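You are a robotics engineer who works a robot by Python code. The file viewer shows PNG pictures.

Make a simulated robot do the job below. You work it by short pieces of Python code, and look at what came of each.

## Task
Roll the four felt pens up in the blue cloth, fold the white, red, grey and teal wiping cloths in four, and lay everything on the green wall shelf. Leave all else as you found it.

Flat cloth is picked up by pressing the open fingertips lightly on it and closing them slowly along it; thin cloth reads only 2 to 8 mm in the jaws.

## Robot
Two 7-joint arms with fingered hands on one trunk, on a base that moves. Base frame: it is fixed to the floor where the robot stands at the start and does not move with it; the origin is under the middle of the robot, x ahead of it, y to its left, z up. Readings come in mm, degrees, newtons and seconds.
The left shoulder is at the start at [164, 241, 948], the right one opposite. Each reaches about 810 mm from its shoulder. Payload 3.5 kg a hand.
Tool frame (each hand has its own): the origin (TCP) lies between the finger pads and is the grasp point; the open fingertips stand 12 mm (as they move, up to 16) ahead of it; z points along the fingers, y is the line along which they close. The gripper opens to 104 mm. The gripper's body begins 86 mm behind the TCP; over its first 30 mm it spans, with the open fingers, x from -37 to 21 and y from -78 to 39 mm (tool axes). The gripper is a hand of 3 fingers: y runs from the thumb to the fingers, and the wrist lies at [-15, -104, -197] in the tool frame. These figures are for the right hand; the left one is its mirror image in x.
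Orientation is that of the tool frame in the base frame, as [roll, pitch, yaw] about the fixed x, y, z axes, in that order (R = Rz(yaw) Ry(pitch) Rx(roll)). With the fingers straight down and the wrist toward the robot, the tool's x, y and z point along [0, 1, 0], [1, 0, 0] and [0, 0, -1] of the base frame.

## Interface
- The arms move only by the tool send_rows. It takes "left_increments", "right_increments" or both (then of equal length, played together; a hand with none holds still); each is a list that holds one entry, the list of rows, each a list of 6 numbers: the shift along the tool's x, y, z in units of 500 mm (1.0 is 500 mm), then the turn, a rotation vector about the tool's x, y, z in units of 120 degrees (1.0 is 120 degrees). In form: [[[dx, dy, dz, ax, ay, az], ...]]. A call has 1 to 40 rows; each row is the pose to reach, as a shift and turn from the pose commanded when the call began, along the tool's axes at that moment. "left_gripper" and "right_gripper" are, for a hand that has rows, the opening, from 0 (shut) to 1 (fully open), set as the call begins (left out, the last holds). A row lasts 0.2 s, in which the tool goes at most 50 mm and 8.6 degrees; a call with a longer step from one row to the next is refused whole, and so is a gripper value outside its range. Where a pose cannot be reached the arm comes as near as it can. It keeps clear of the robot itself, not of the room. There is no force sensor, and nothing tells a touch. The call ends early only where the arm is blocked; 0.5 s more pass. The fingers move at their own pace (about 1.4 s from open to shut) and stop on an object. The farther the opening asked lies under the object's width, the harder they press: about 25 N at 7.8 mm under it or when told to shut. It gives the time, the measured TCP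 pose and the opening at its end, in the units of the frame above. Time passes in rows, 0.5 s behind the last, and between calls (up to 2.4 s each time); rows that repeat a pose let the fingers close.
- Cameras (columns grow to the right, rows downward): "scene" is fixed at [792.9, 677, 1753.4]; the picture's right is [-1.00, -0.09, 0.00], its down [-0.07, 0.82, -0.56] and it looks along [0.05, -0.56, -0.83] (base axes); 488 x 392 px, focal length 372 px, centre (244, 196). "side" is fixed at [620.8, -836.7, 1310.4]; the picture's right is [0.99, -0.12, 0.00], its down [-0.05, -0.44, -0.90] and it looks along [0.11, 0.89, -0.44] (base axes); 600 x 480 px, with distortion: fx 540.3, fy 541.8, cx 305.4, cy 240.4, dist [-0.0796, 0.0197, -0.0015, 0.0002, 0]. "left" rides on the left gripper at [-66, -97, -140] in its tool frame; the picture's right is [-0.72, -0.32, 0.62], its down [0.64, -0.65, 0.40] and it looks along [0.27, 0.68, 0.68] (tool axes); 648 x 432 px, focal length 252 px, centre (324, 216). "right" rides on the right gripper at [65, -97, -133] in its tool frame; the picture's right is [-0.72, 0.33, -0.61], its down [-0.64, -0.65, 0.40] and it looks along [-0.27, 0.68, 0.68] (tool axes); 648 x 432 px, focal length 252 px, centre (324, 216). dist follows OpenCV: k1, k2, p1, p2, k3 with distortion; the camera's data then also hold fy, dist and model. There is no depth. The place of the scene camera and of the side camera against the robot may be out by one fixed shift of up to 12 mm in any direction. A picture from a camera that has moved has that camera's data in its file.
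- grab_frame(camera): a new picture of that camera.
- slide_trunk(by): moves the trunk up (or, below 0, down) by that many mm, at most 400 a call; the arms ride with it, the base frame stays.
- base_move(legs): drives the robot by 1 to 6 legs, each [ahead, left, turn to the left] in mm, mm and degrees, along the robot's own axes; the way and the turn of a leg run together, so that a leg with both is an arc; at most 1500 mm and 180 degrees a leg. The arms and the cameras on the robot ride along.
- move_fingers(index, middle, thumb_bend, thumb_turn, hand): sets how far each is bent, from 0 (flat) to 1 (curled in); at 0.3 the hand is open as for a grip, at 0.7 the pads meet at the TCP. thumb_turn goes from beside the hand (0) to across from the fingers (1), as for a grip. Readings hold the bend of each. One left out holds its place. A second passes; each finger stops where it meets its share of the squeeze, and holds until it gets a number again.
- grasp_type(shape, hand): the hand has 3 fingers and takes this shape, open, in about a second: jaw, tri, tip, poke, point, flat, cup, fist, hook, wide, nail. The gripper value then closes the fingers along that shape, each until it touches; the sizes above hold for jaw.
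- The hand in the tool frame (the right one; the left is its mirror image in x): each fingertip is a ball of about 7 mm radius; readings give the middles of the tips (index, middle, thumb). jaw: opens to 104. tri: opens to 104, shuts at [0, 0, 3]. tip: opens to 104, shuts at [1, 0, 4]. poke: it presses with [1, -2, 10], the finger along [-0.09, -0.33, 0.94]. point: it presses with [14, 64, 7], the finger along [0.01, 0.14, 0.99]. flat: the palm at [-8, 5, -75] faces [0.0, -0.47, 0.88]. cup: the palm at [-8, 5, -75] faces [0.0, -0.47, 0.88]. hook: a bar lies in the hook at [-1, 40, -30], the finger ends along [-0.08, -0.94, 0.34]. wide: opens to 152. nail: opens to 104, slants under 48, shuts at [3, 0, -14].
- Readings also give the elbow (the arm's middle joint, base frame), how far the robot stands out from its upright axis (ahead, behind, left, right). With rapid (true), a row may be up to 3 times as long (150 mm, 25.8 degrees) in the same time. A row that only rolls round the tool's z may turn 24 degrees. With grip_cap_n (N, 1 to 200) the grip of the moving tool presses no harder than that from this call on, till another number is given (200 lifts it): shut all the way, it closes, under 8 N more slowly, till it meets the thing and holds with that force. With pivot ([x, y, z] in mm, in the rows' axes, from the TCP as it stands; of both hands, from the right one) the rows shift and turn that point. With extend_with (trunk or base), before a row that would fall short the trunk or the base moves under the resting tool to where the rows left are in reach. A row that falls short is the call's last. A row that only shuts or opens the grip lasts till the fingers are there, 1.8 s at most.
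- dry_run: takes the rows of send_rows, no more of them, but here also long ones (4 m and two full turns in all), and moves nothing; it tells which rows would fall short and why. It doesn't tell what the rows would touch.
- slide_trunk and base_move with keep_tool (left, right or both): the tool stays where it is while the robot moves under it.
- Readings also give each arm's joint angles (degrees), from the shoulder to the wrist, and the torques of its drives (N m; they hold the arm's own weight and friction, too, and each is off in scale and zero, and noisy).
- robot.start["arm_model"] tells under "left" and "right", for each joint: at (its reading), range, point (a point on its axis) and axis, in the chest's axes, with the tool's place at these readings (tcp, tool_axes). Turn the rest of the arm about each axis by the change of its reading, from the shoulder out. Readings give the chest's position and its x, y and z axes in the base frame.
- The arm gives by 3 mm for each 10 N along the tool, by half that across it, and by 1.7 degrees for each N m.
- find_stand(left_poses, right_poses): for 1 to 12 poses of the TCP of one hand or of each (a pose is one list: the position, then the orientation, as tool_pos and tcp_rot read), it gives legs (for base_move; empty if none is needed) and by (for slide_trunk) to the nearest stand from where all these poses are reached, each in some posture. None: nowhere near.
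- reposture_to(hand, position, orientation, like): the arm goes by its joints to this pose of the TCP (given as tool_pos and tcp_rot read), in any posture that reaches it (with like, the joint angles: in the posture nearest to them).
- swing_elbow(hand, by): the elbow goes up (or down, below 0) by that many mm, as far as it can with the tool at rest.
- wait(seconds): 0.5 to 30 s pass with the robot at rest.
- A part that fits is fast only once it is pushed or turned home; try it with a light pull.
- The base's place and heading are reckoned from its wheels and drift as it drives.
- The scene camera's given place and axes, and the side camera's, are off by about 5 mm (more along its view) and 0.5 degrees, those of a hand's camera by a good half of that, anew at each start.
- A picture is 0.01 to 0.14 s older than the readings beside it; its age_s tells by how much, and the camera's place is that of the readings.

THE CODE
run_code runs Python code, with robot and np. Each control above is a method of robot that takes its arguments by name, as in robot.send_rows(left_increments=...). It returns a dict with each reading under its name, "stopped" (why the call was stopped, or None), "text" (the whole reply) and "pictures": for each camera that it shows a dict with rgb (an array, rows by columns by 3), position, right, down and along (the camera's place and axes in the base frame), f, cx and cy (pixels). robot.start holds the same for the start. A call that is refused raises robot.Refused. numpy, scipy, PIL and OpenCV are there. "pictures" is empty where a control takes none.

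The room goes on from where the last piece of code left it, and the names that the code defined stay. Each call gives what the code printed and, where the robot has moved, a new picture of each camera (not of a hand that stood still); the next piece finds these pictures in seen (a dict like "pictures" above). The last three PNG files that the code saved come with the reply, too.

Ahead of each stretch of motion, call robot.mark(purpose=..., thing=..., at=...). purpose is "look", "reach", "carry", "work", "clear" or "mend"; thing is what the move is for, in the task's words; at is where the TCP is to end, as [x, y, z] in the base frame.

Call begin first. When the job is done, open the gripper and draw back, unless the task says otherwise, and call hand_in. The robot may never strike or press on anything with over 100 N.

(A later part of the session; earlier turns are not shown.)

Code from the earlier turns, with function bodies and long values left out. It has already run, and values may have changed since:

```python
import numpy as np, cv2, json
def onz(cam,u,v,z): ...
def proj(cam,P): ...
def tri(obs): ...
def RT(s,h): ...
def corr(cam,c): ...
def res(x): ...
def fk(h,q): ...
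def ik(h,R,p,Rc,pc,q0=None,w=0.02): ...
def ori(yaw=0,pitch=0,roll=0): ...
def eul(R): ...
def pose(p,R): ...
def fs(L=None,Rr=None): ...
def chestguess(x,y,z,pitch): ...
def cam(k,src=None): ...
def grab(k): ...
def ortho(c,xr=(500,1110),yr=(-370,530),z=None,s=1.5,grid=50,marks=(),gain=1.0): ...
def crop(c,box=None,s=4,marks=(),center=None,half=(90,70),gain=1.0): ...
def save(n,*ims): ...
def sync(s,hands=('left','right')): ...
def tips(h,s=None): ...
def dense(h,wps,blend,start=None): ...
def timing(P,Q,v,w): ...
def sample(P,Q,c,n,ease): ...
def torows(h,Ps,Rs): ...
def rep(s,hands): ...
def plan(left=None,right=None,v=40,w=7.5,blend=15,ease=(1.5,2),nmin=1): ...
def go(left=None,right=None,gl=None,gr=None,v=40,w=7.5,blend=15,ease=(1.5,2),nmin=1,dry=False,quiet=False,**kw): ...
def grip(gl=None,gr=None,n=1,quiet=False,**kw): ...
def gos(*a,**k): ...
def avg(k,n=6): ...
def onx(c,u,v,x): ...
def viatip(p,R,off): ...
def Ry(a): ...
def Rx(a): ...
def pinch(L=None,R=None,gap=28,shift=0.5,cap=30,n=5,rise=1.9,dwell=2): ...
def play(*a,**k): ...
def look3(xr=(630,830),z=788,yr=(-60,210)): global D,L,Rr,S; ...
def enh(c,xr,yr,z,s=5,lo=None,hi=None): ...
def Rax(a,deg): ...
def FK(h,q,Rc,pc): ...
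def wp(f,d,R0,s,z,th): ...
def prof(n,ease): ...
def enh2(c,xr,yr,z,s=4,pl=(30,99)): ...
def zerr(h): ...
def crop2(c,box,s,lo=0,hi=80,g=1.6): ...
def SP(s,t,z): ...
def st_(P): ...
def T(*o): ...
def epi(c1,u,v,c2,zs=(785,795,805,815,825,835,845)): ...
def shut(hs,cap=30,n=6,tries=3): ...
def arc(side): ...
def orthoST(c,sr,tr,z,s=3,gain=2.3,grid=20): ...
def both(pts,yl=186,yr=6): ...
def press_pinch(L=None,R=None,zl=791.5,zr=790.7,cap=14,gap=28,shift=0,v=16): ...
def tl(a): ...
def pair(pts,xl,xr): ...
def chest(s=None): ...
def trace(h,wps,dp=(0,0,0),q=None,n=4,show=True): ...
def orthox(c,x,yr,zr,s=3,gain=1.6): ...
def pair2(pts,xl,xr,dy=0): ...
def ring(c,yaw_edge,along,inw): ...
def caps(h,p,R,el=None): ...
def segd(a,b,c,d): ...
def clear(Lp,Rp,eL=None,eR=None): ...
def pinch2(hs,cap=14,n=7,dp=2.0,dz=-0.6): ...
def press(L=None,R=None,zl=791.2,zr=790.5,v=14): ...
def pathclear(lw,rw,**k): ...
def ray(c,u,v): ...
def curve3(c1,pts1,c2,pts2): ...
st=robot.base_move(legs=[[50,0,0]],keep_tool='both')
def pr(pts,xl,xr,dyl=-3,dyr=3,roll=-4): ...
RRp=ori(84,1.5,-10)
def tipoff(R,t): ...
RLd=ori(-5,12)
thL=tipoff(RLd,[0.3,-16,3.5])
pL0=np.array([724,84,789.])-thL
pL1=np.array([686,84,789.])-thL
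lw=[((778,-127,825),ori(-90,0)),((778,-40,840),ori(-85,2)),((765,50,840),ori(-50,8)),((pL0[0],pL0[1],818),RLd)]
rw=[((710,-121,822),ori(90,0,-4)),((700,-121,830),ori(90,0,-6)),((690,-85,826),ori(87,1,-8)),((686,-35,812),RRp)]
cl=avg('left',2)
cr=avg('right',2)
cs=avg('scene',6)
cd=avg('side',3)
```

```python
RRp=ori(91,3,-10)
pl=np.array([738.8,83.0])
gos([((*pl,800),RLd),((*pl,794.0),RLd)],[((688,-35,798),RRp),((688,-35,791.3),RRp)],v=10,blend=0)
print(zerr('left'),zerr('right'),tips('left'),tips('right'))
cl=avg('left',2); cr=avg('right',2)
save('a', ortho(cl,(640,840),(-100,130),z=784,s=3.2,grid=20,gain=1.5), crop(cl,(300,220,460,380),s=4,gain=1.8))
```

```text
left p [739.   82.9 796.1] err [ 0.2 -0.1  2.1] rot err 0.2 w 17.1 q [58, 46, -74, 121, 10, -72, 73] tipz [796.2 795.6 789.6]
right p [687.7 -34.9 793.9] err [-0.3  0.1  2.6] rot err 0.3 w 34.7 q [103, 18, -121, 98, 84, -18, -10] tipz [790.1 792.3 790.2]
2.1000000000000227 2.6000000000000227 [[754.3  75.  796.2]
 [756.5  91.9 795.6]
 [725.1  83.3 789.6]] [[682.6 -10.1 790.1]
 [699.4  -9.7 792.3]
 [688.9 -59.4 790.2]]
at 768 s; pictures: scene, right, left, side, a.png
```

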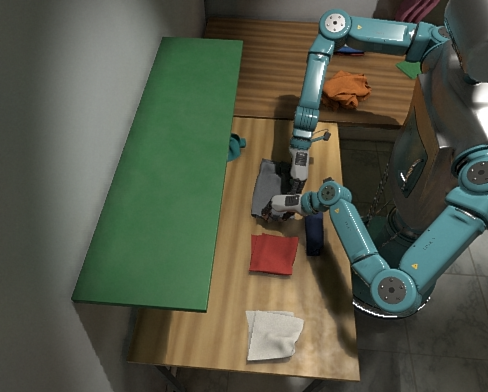

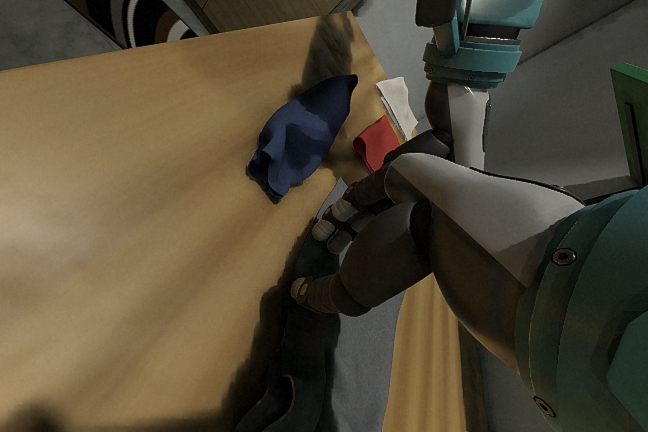

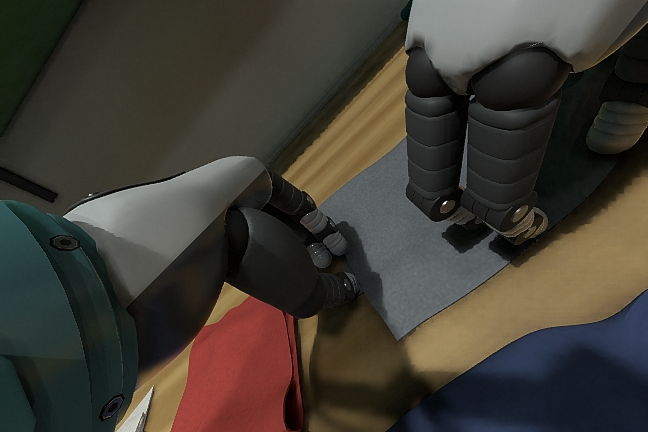

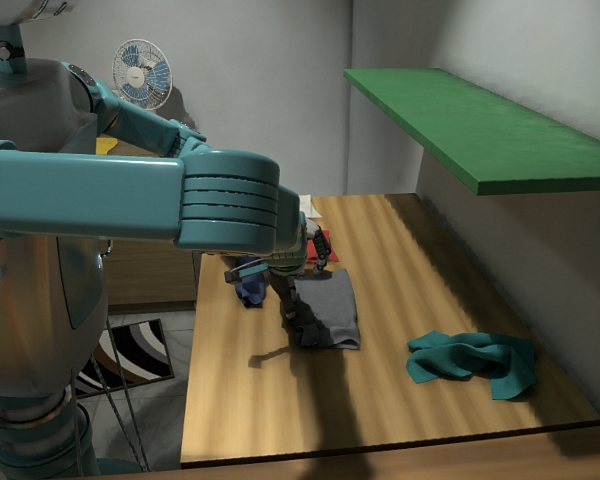

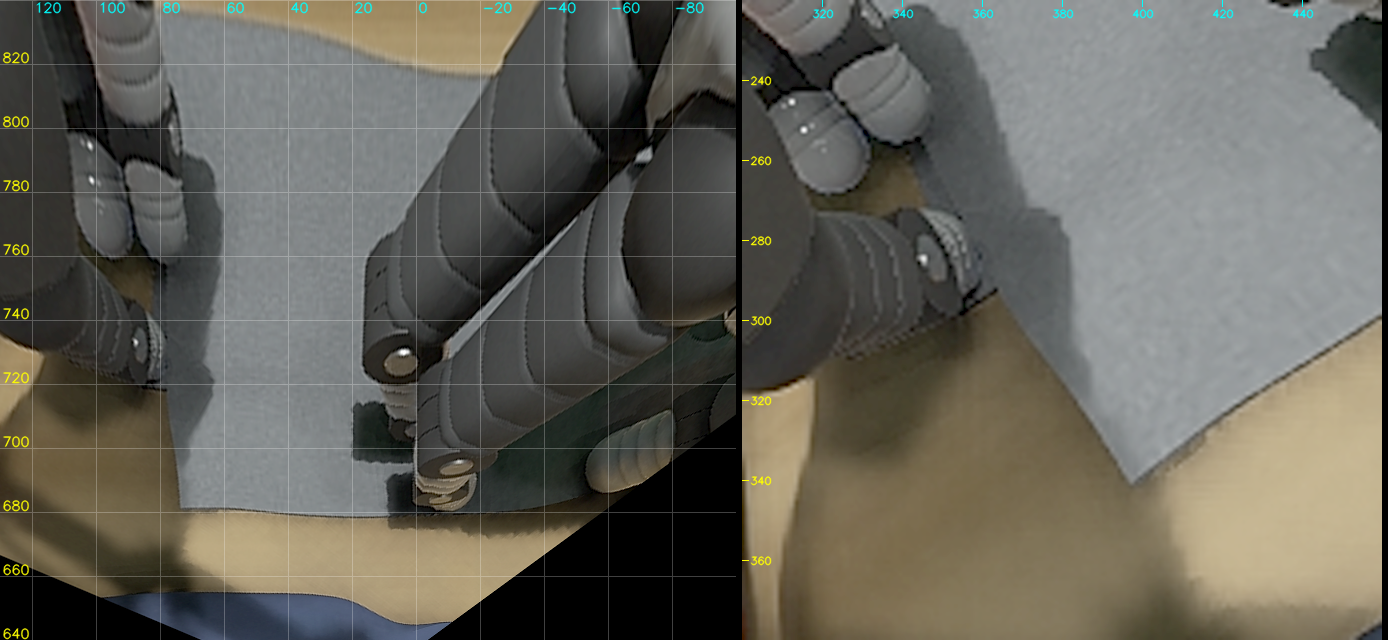

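```python
gos([((718,83.5,794.4),RLd)],None,v=7)
print(zerr('left'),zerr('right'))
cl=avg('left',2); cs=avg('scene',4); cd=avg('side',3)
save('a', ortho(cl,(640,850),(-100,130),z=784,s=3.2,grid=20,gain=1.5), crop(cl,(300,180,480,380),s=3.3,gain=1.8))
save('b', ortho(cs,(640,840),(-190,130),z=784,s=2.4,grid=20,gain=1.5), crop(cd,(260,240,380,380),s=4,gain=1.6))
```

```text
left p [718.9  83.1 796.5] err [ 0.9 -0.4  2.1] rot err 0.2 w 17.9 q [57, 48, -75, 125, 8, -74, 75] tipz [796.6 796.  790.2]
2.1000000000000227 2.6000000000000227
at 770 s; pictures: scene, left, side, a.png, b.png
```

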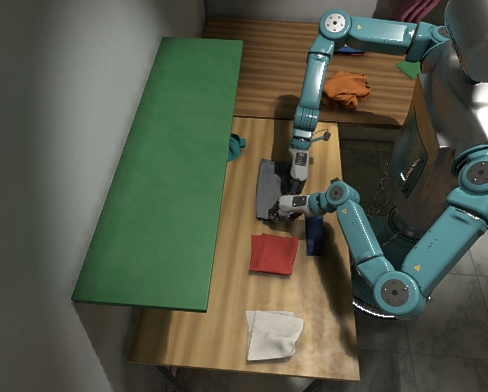

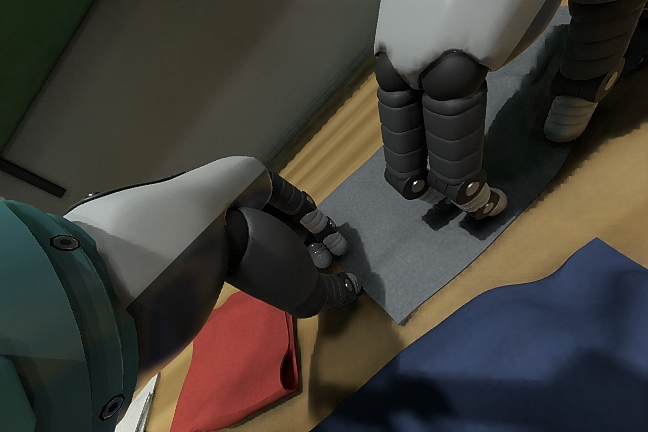

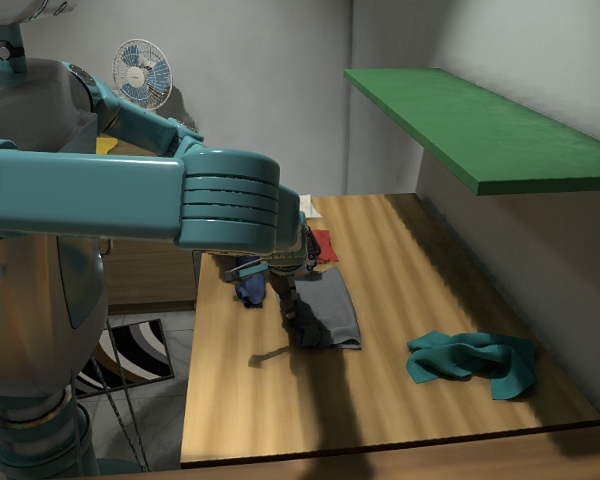

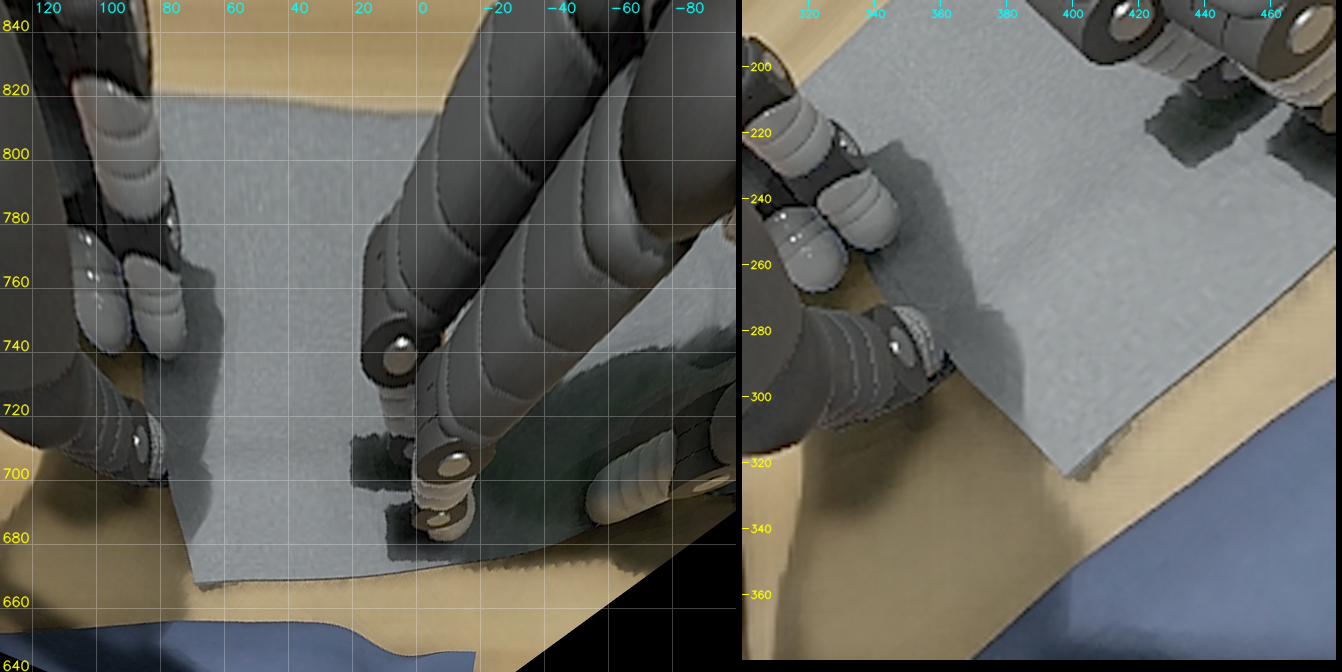

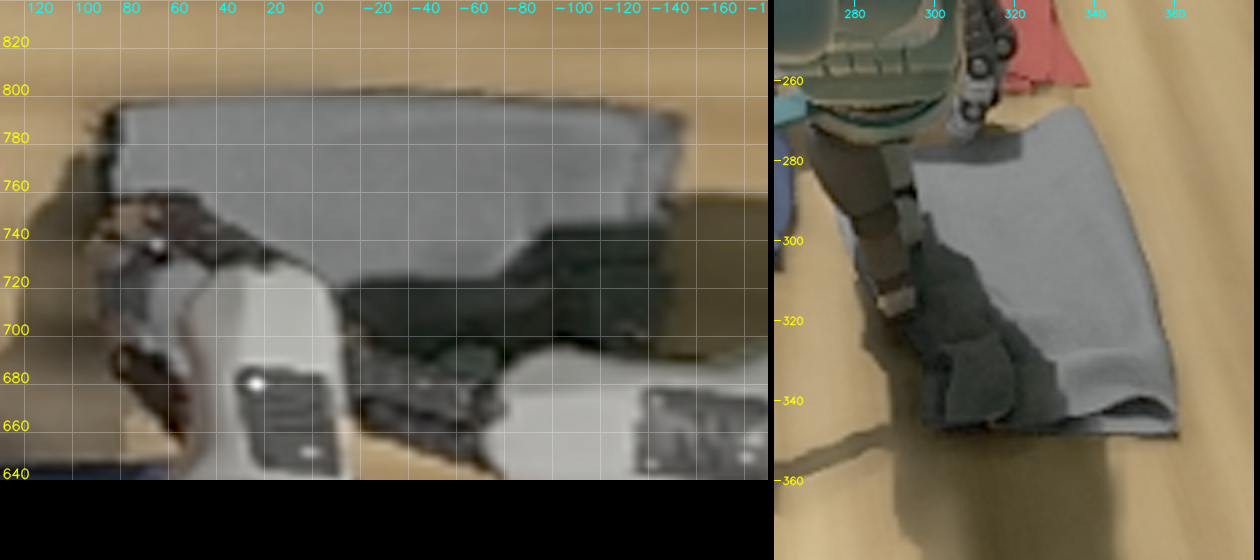

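```python
print(ori(-90,0,10)[:,2].round(2), ori(90,0,-10)[:,2].round(2))
robot.mark(purpose='mend',thing='grey cloth, corners of the upper layer',at=[684,48,815])
lw=[((718,84,812),RLd),((705,75,828),ori(-45,6)),((686,50,816),ori(-90,1))]
rw=[((688,-37,810),RRp),((694,-80,826),ori(90,2,-5)),((700,-112,818),ori(90,1))]
print(pathclear(lw,rw,v=30))
gos(lw,rw,gl=28,gr=28,v=30,w=8)
cl=avg('left',2); cr=avg('right',2); cs=avg('scene',6); cd=avg('side',3)
print(tips('left'),tips('right'))
save('a', ortho(cl,(640,840),(-190,130),z=784,s=2.4,grid=20,gain=1.5), ortho(cr,(640,840),(-190,130),z=784,s=2.4,grid=20,gain=1.5))
save('b', crop(cl,(300,160,480,400),s=3.3,gain=1.8), crop(cr,(200,160,400,400),s=3.3,gain=1.8), crop(cd,(270,280,370,370),s=5,gain=1.6))
```

```text
[ 0.2  0.  -1. ] [ 0.2 -0.  -1. ]
(25, 'f2', 'f2', 10)
left p [686.4  49.6 816.2] err [ 0.4 -0.4  0.2] rot err 0.1 w 29.7 q [81, 47, -86, 102, 100, -53, -45] tipz [812.6 813.  812.4]
right p [ 699.9 -111.7  817.7] err [-0.1  0.3 -0.3] rot err 0.3 w 29.7 q [100, 31, -112, 96, 113, -35, -41] tipz [813.9 814.  814.3]
[[680.8  28.7 812.6]
 [697.5  27.8 813. ]
 [685.9  72.4 812.4]] [[ 694.2  -92.5  813.9]
 [ 710.7  -90.4  814. ]
 [ 700.2 -133.5  814.3]]
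at 773 s; pictures: scene, right, left, side, a.png, b.png
```

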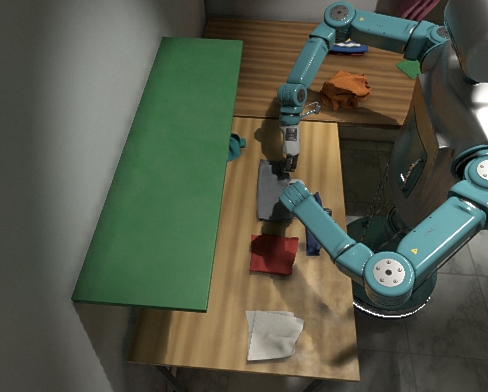

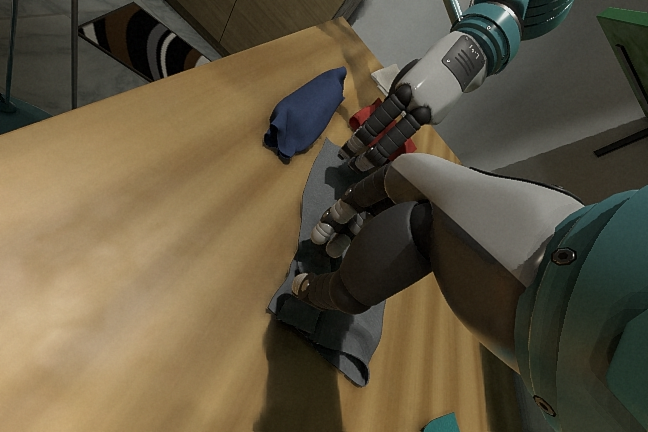

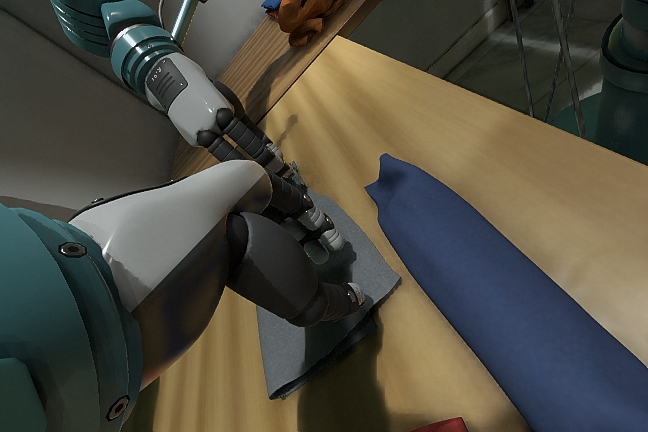

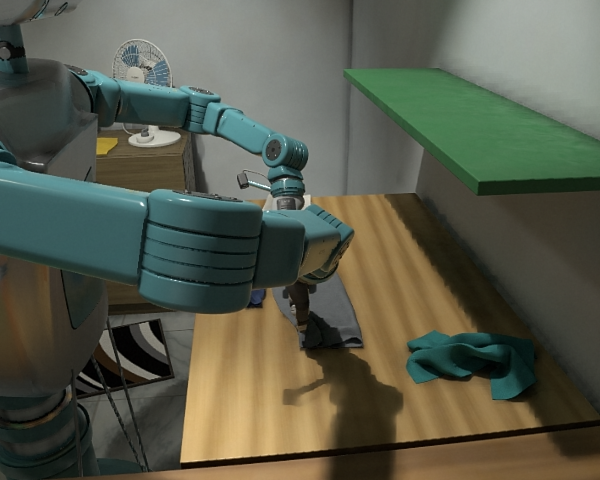

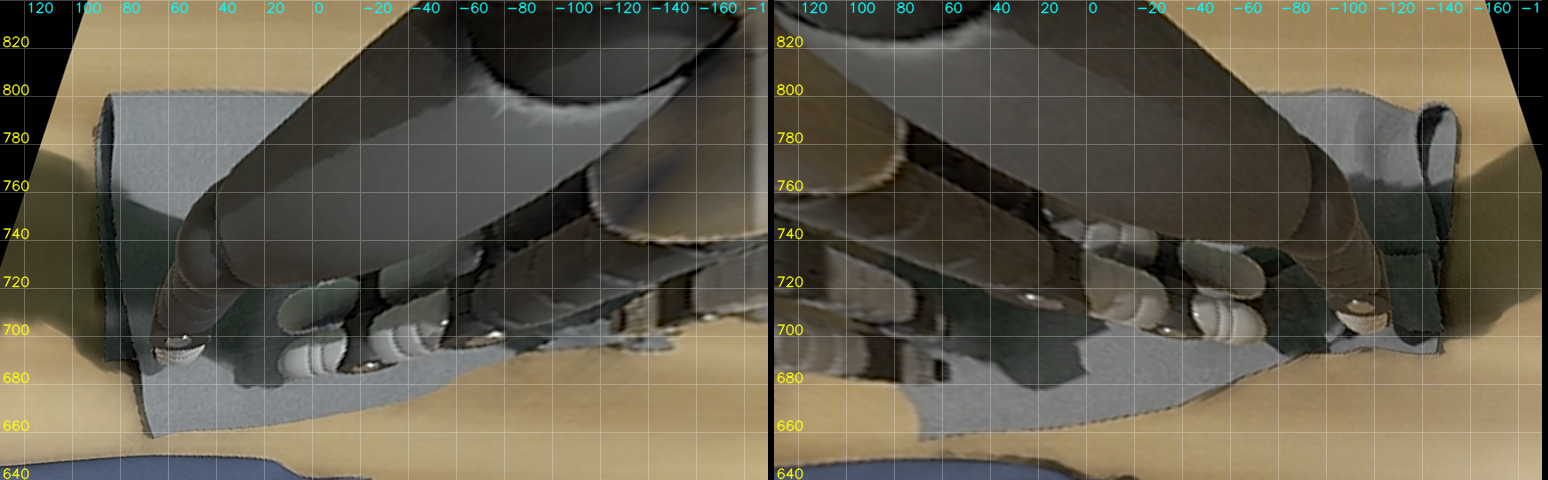

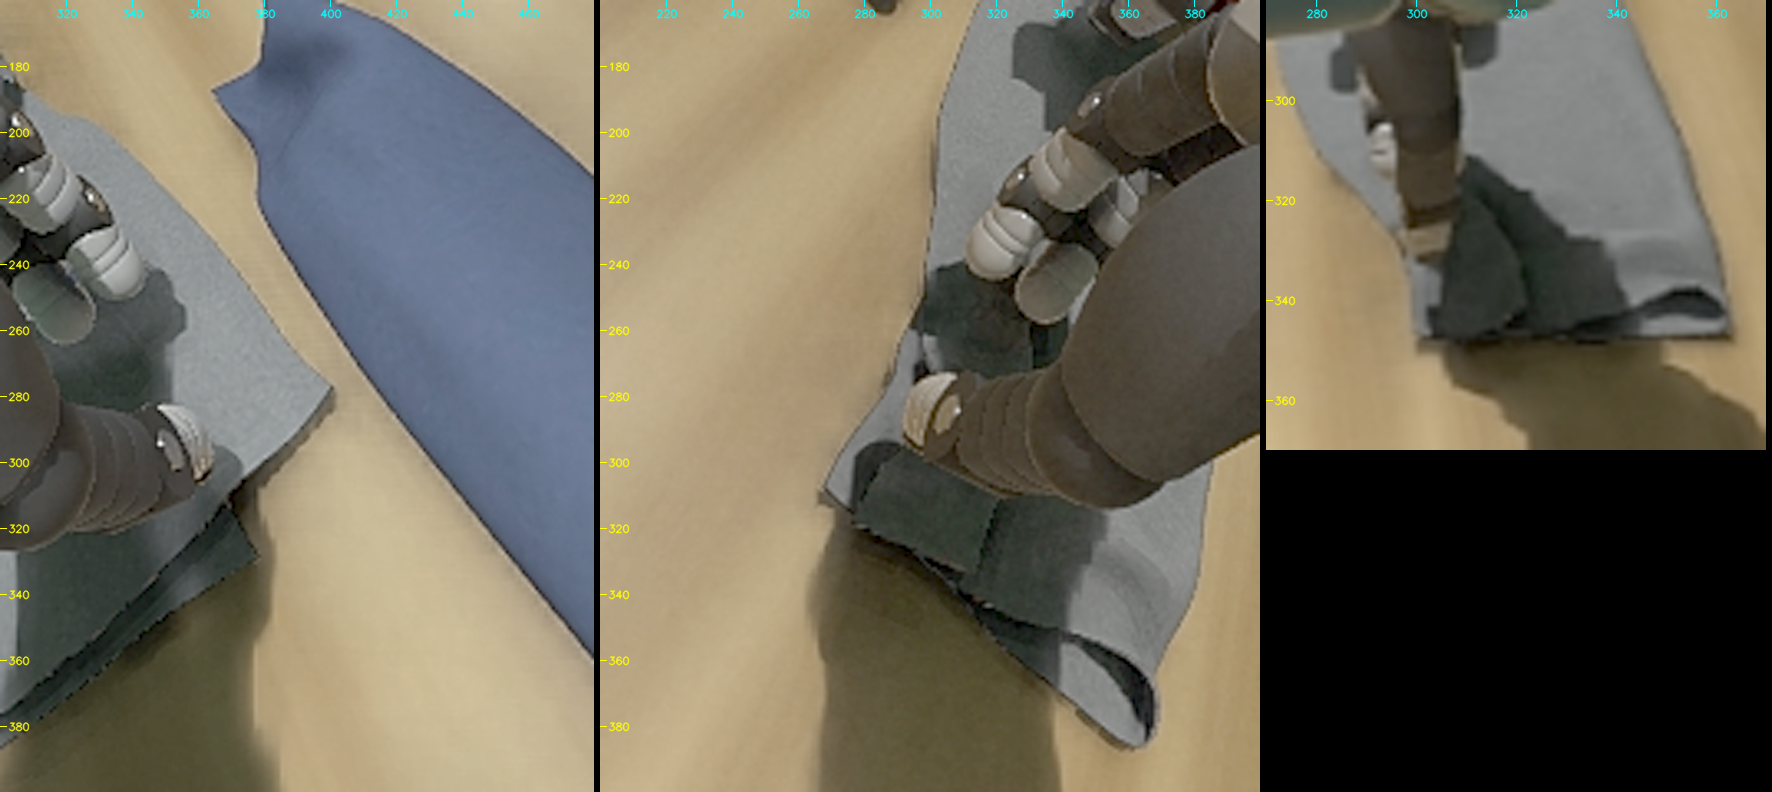

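```python
RL=ori(-90,.8,7); RR=ori(90,.8,-9)
robot.mark(purpose='mend',thing='grey cloth, corners of the upper layer',at=[675,40,792])
gos([((675,40,804),RL),((675,40,797),RL)],[((709,-116,806),RR),((709,-116,799),RR)],v=12,blend=3)
print(zerr('left'),zerr('right'),tips('left'),tips('right'))
cl=avg('left',2); cr=avg('right',2); cd=avg('side',3)
save('b', crop(cl,(290,190,430,350),s=4.5,gain=1.8), crop(cr,(240,190,380,350),s=4.5,gain=2.2), crop(cd,(280,300,350,360),s=8,gain=1.8))
```

```text
left p [675.4  40.  797.1] err [0.4 0.  0.1] rot err 0.3 w 29.7 q [78, 49, -88, 110, 87, -46, -38] tipz [792.7 795.1 793.4]
right p [ 709.3 -115.9  799.2] err [0.3 0.1 0.2] rot err 0.2 w 29.7 q [102, 31, -118, 100, 99, -25, -33] tipz [794.4 797.1 796. ]
0.10000000000002274 0.20000000000004547 [[670.3  19.2 792.7]
 [686.8  18.2 795.1]
 [675.4  62.9 793.4]] [[ 704.3  -96.7  794.4]
 [ 720.6  -94.6  797.1]
 [ 710.1 -137.8  796. ]]
at 774 s; pictures: scene, right, left, side, b.png
```

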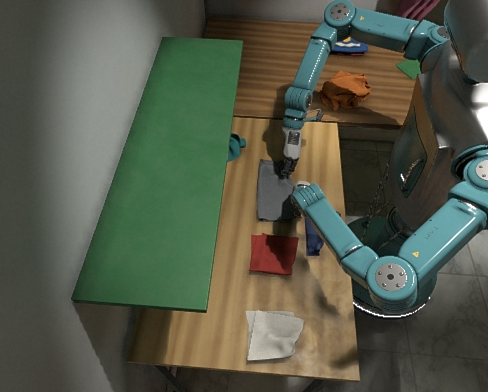

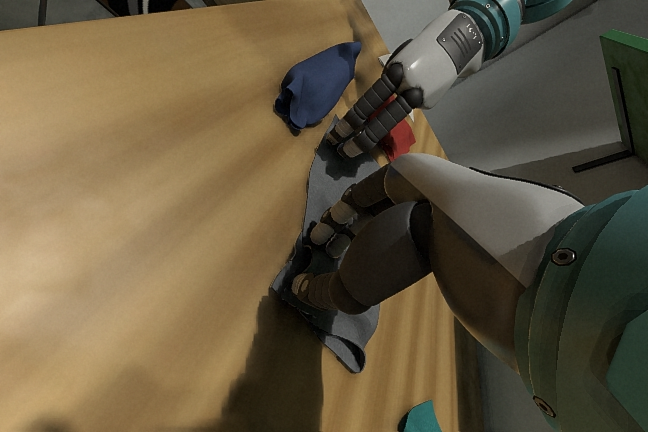

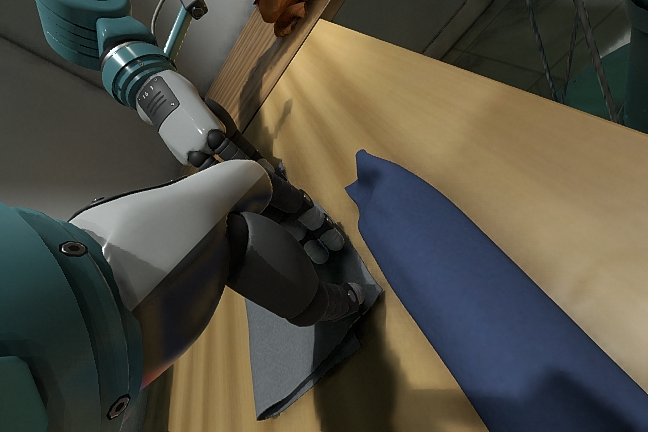

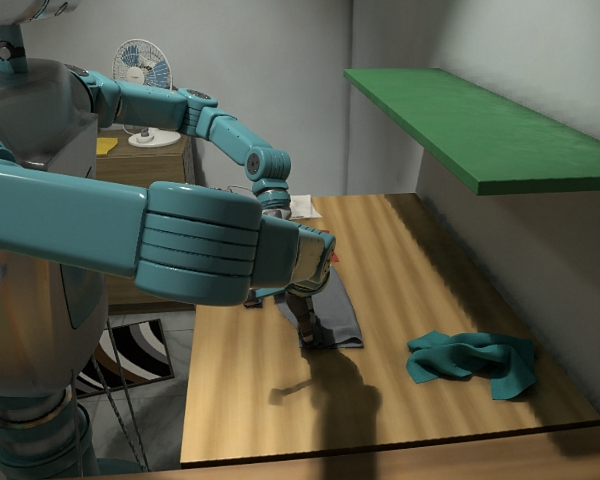

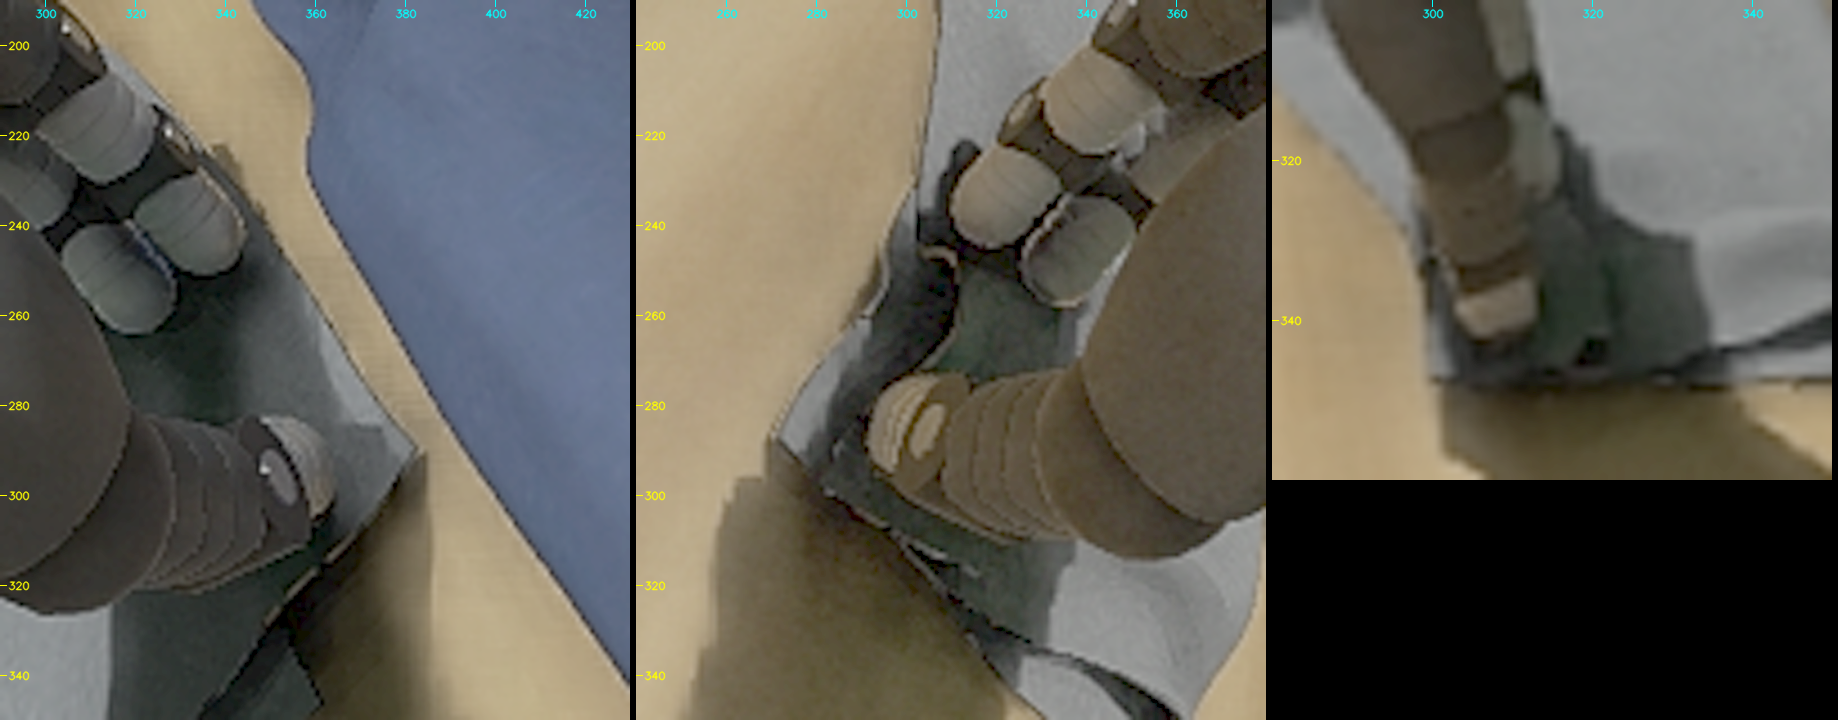

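```python
RR=ori(90,2.5,-9)
gos([((675,40,791.4),RL)],[((709,-116,796.6),RR)],v=8)
print(zerr('left'),zerr('right'),tips('right'))
pinch2(['left','right'],cap=14,dp=1.5)
gos([((679,40,820),ori(-90,2,7))],[((711,-116,822),ori(90,2,-9))],v=14)
cl=avg('left',2); cr=avg('right',2); cd=avg('side',3)
print(st['left_fingertips'],st['right_fingertips'])
save('b', crop(cl,(270,160,450,400),s=3.3,gain=1.8), crop(cr,(220,160,400,400),s=3.3,gain=2.0), crop(cd,(270,280,370,370),s=6,gain=1.8))
```

```text
left p [675.4  39.3 793.4] err [ 0.4 -0.7  2. ] rot err 0.2 w 30.0 q [78, 48, -88, 109, 87, -45, -38] tipz [789.7 791.5 789.7]
right p [ 709.  -116.1  797. ] err [ 0.  -0.1  0.4] rot err 0.2 w 30.0 q [101, 32, -117, 100, 100, -24, -36] tipz [792.8 795.4 793.3]
2.0 0.39999999999997726 [[ 704.   -96.8  792.8]
 [ 720.3  -94.8  795.4]
 [ 709.8 -137.9  793.3]]
[('left', 0.0, np.float64(3.1), [[-4.3, 4.0, 4.0], [10.5, 1.2, 3.7], [1.2, -9.4, 3.5]]), ('right', 0.0, np.float64(-0.1), [[6.2, 1.6, 3.8], [-11.1, 0.3, 4.3], [-0.1, -7.7, 3.8]])]
left p [679.   40.2 819.9] err [ 0.   0.2 -0.1] rot err 0.4 w 0.0 q [81, 50, -88, 110, 91, -46, -39] tipz [814.7 817.4 815.1]
right p [ 711.  -115.7  821.6] err [ 0.   0.3 -0.4] rot err 0.2 w 0.0 q [104, 32, -116, 102, 102, -26, -34] tipz [815.9 819.1 817.8]
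[[-6.3, 2.4, 4.6], [9.9, 0.3, 3.7], [-0.1, -10.1, 4.5]] [[5.9, 5.3, 5.0], [-11.3, 3.1, 4.4], [0.1, -5.4, 3.6]]
at 778 s; pictures: scene, right, left, side, b.png
```

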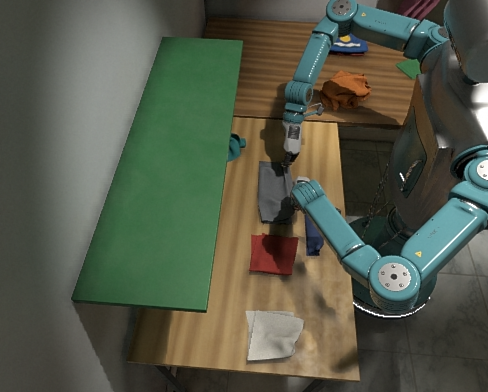

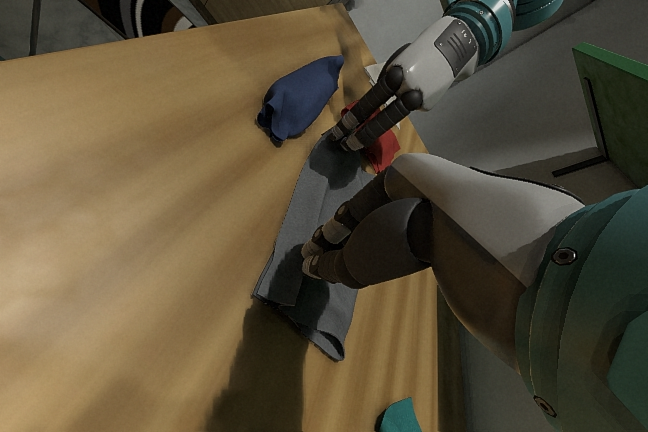

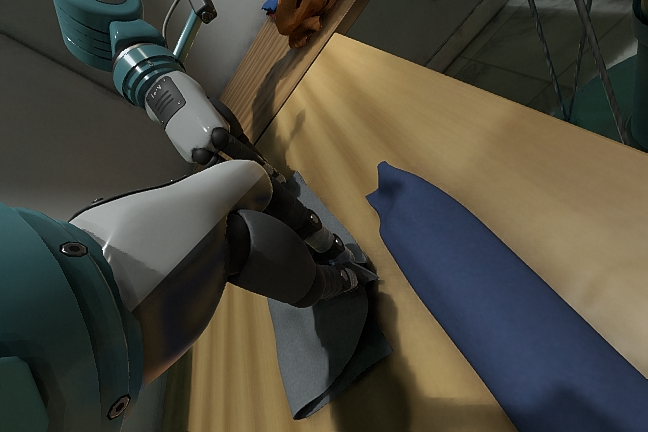

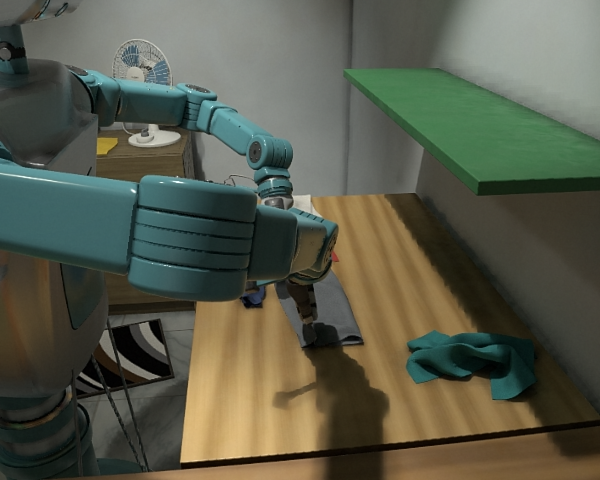

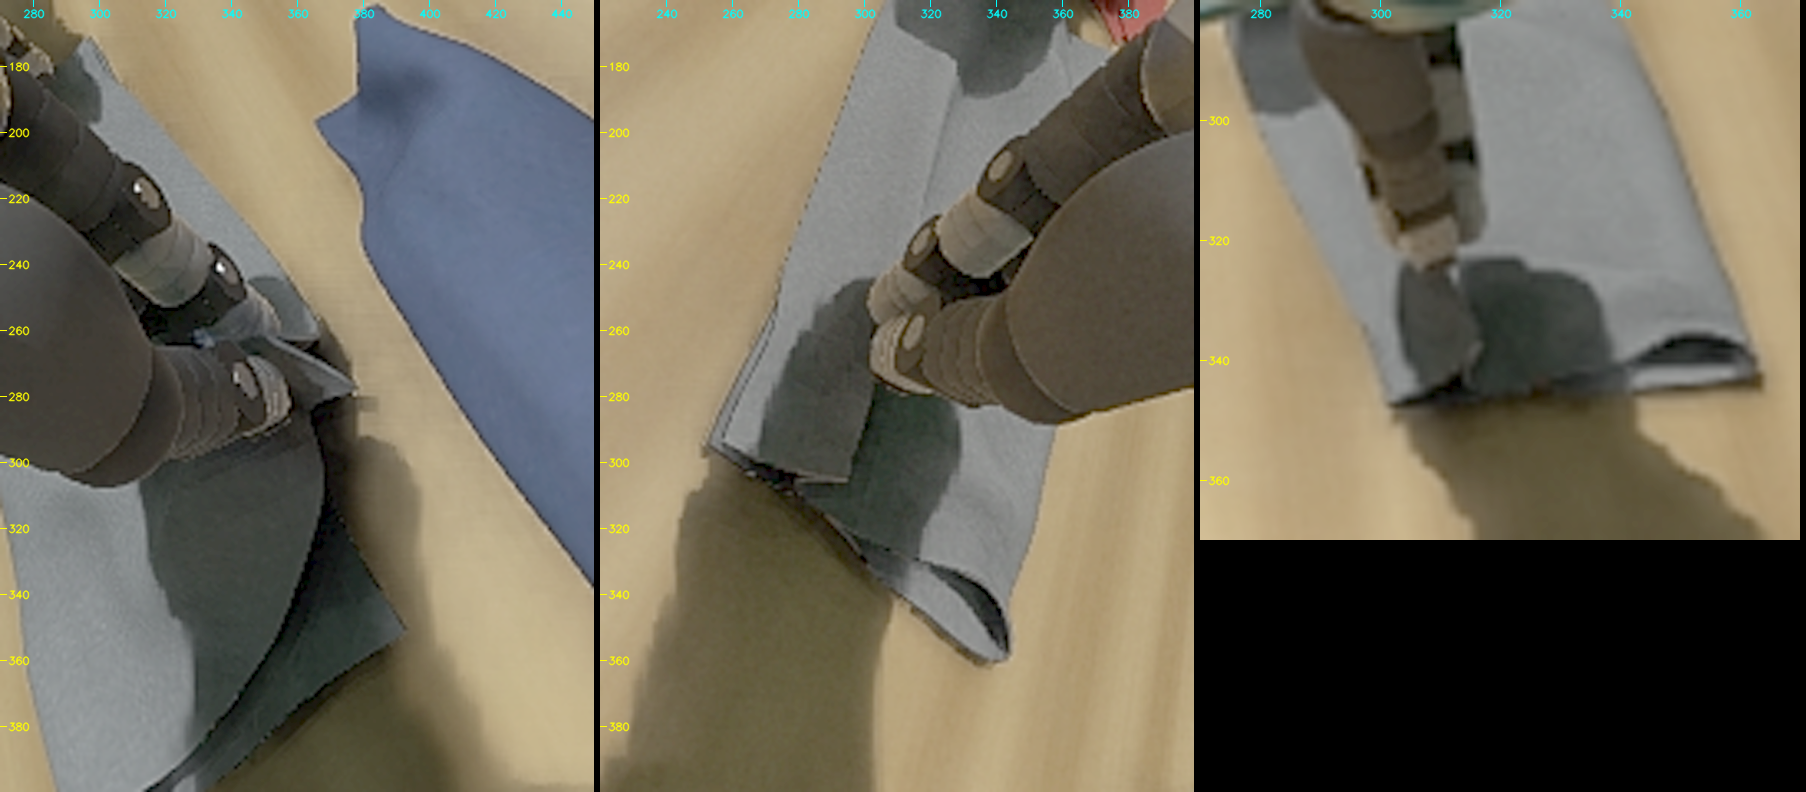

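```python
cr=avg('right',4); cd=avg('side',6)
save('a', ortho(cr,(670,820),(-170,-20),z=786,s=5,grid=10,gain=2.0), ortho(cd,(670,820),(-170,-20),z=786,s=5,grid=10,gain=2.0))
print(T((cr,295,306),(cd,316.5,338)))
print(T((cr,257,294),(cd,302,347)))
```

```text
[ 721.5 -141.7  798.4] s,t,z [ 617.  -399.2  798.4] [0.0, 0.0]
[ 721.5 -141.7  798.4]
[ 697.5 -146.4  786.2] s,t,z [ 593.  -394.6  786.2] [0.4, 0.4]
[ 697.5 -146.4  786.2]
at 780 s; pictures: a.png
```

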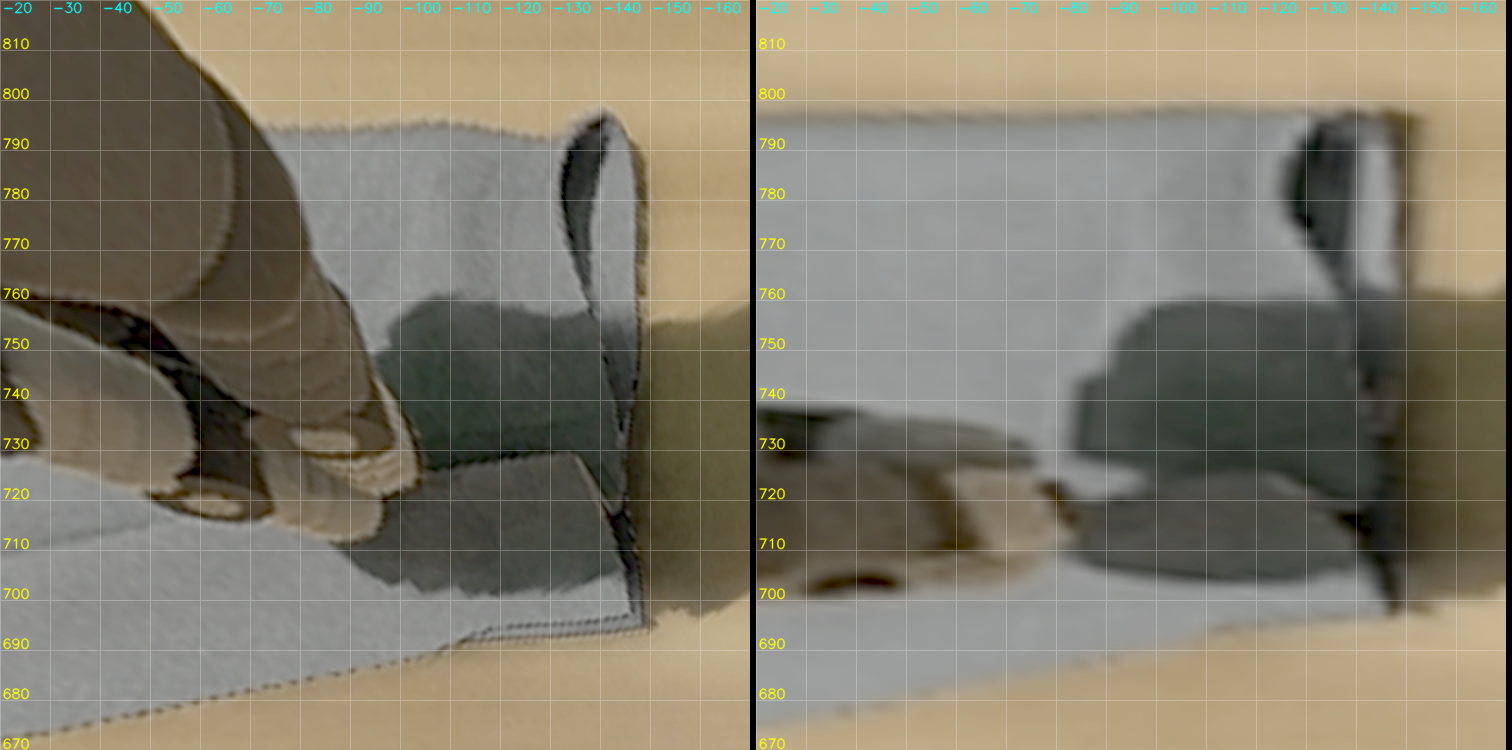

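```python
RR=ori(7,.8)
rw=[((716,-122,822),ori(45,1,-4)),((719,-126,812),RR),((719,-126,796),RR)]
lw=[((679,40,815),ori(-90,2,7))]*3
print(pathclear(lw,rw,v=25))
robot.mark(purpose='mend',thing='grey cloth, ridge of the upper layer',at=[719,-126,796])
gos(None,rw[:2],gr=24,v=25,w=8)
gos(None,rw[2:],v=10)
print(zerr('right'),tips('right'))
cr=avg('right',2); cd=avg('side',3)
save('b', crop(cr,(240,190,380,350),s=4.5,gain=2.2), crop(cd,(280,300,350,360),s=8,gain=1.8))
```

```text
(32, 'back', 'back', 0)
right p [ 719.3 -125.6  812.1] err [0.3 0.4 0.1] rot err 0.1 w 25.8 q [89, 27, -101, 114, 35, -77, 90] tipz [809.  809.1 810. ]
right p [ 718.9 -125.8  795.5] err [-0.1  0.2 -0.5] rot err 0.1 w 25.8 q [87, 27, -102, 112, 32, -76, 91] tipz [792.3 792.5 793.4]
-0.5 [[ 736.5 -117.6  792.3]
 [ 738.2 -134.7  792.5]
 [ 699.3 -128.7  793.4]]
at 784 s; pictures: scene, right, side, b.png
```

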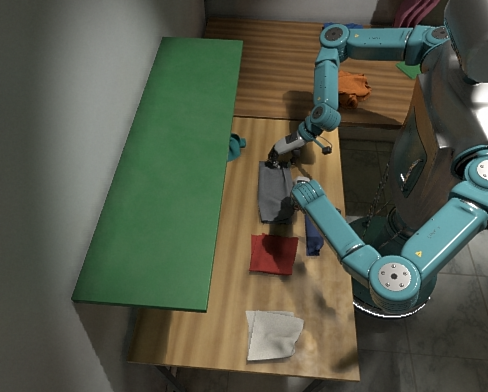

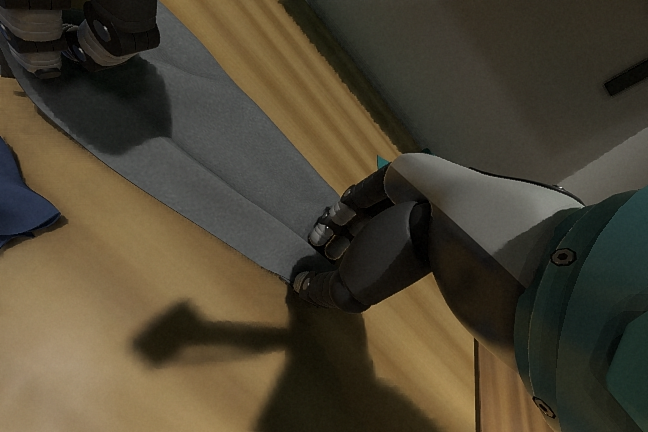

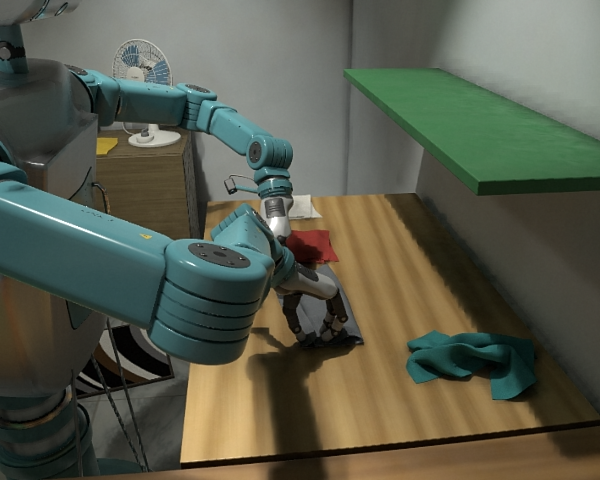

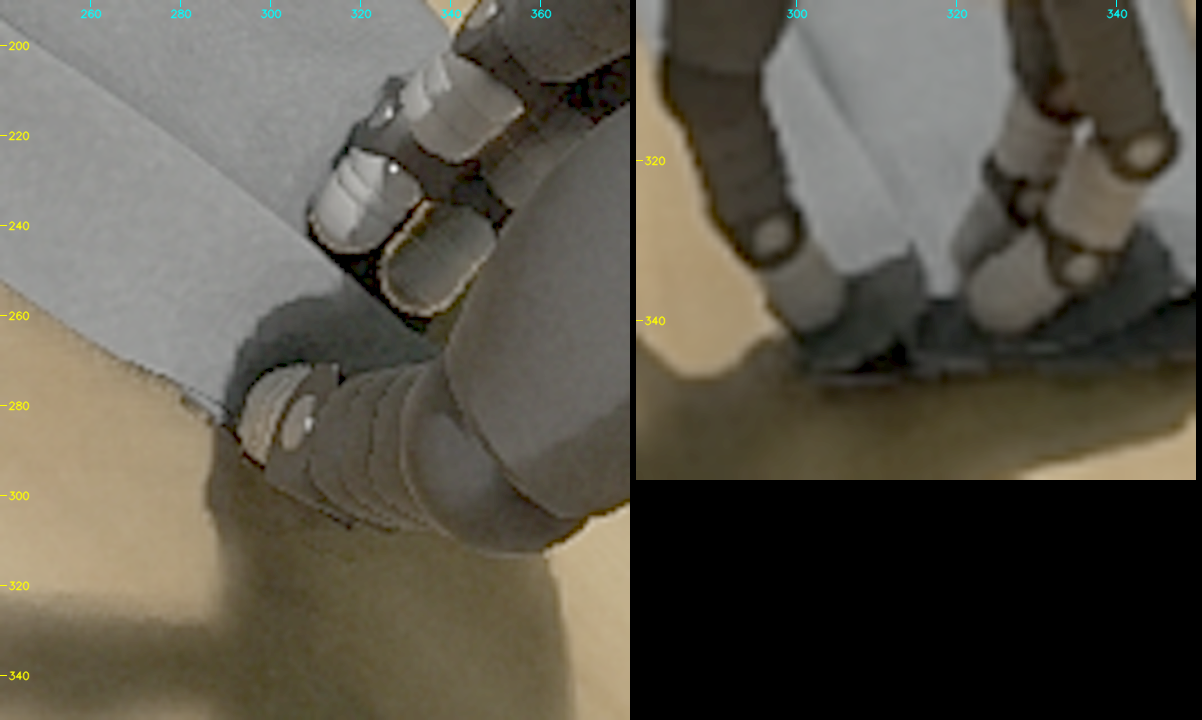

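```python
pinch2(['right'],cap=14,dp=1.5,dz=-1.6)
gos(None,[((718,-126,822),ori(7,2))],v=14)
cl=avg('left',2); cr=avg('right',2); cd=avg('side',3)
print(st['left_fingertips'],st['right_fingertips'])
save('b', crop(cr,(100,100,400,400),s=2.6,gain=2.0), crop(cd,(270,280,370,370),s=7,gain=1.8))
```

```text
[('right', 0.0, np.float64(0.8), [[5.7, 7.2, 5.1], [-10.5, 2.4, 6.0], [-0.2, -6.2, 5.2]])]
right p [ 718.3 -125.7  821.6] err [ 0.3  0.3 -0.4] rot err 0.1 w 0.0 q [90, 28, -101, 116, 34, -78, 91] tipz [816.8 816.2 817.5]
[[-6.3, 2.4, 4.6], [9.9, 0.3, 3.7], [-0.1, -10.1, 4.5]] [[4.4, 6.9, 5.0], [-10.5, 2.2, 5.5], [-1.8, -6.4, 3.9]]
at 788 s; pictures: scene, right, side, b.png
```

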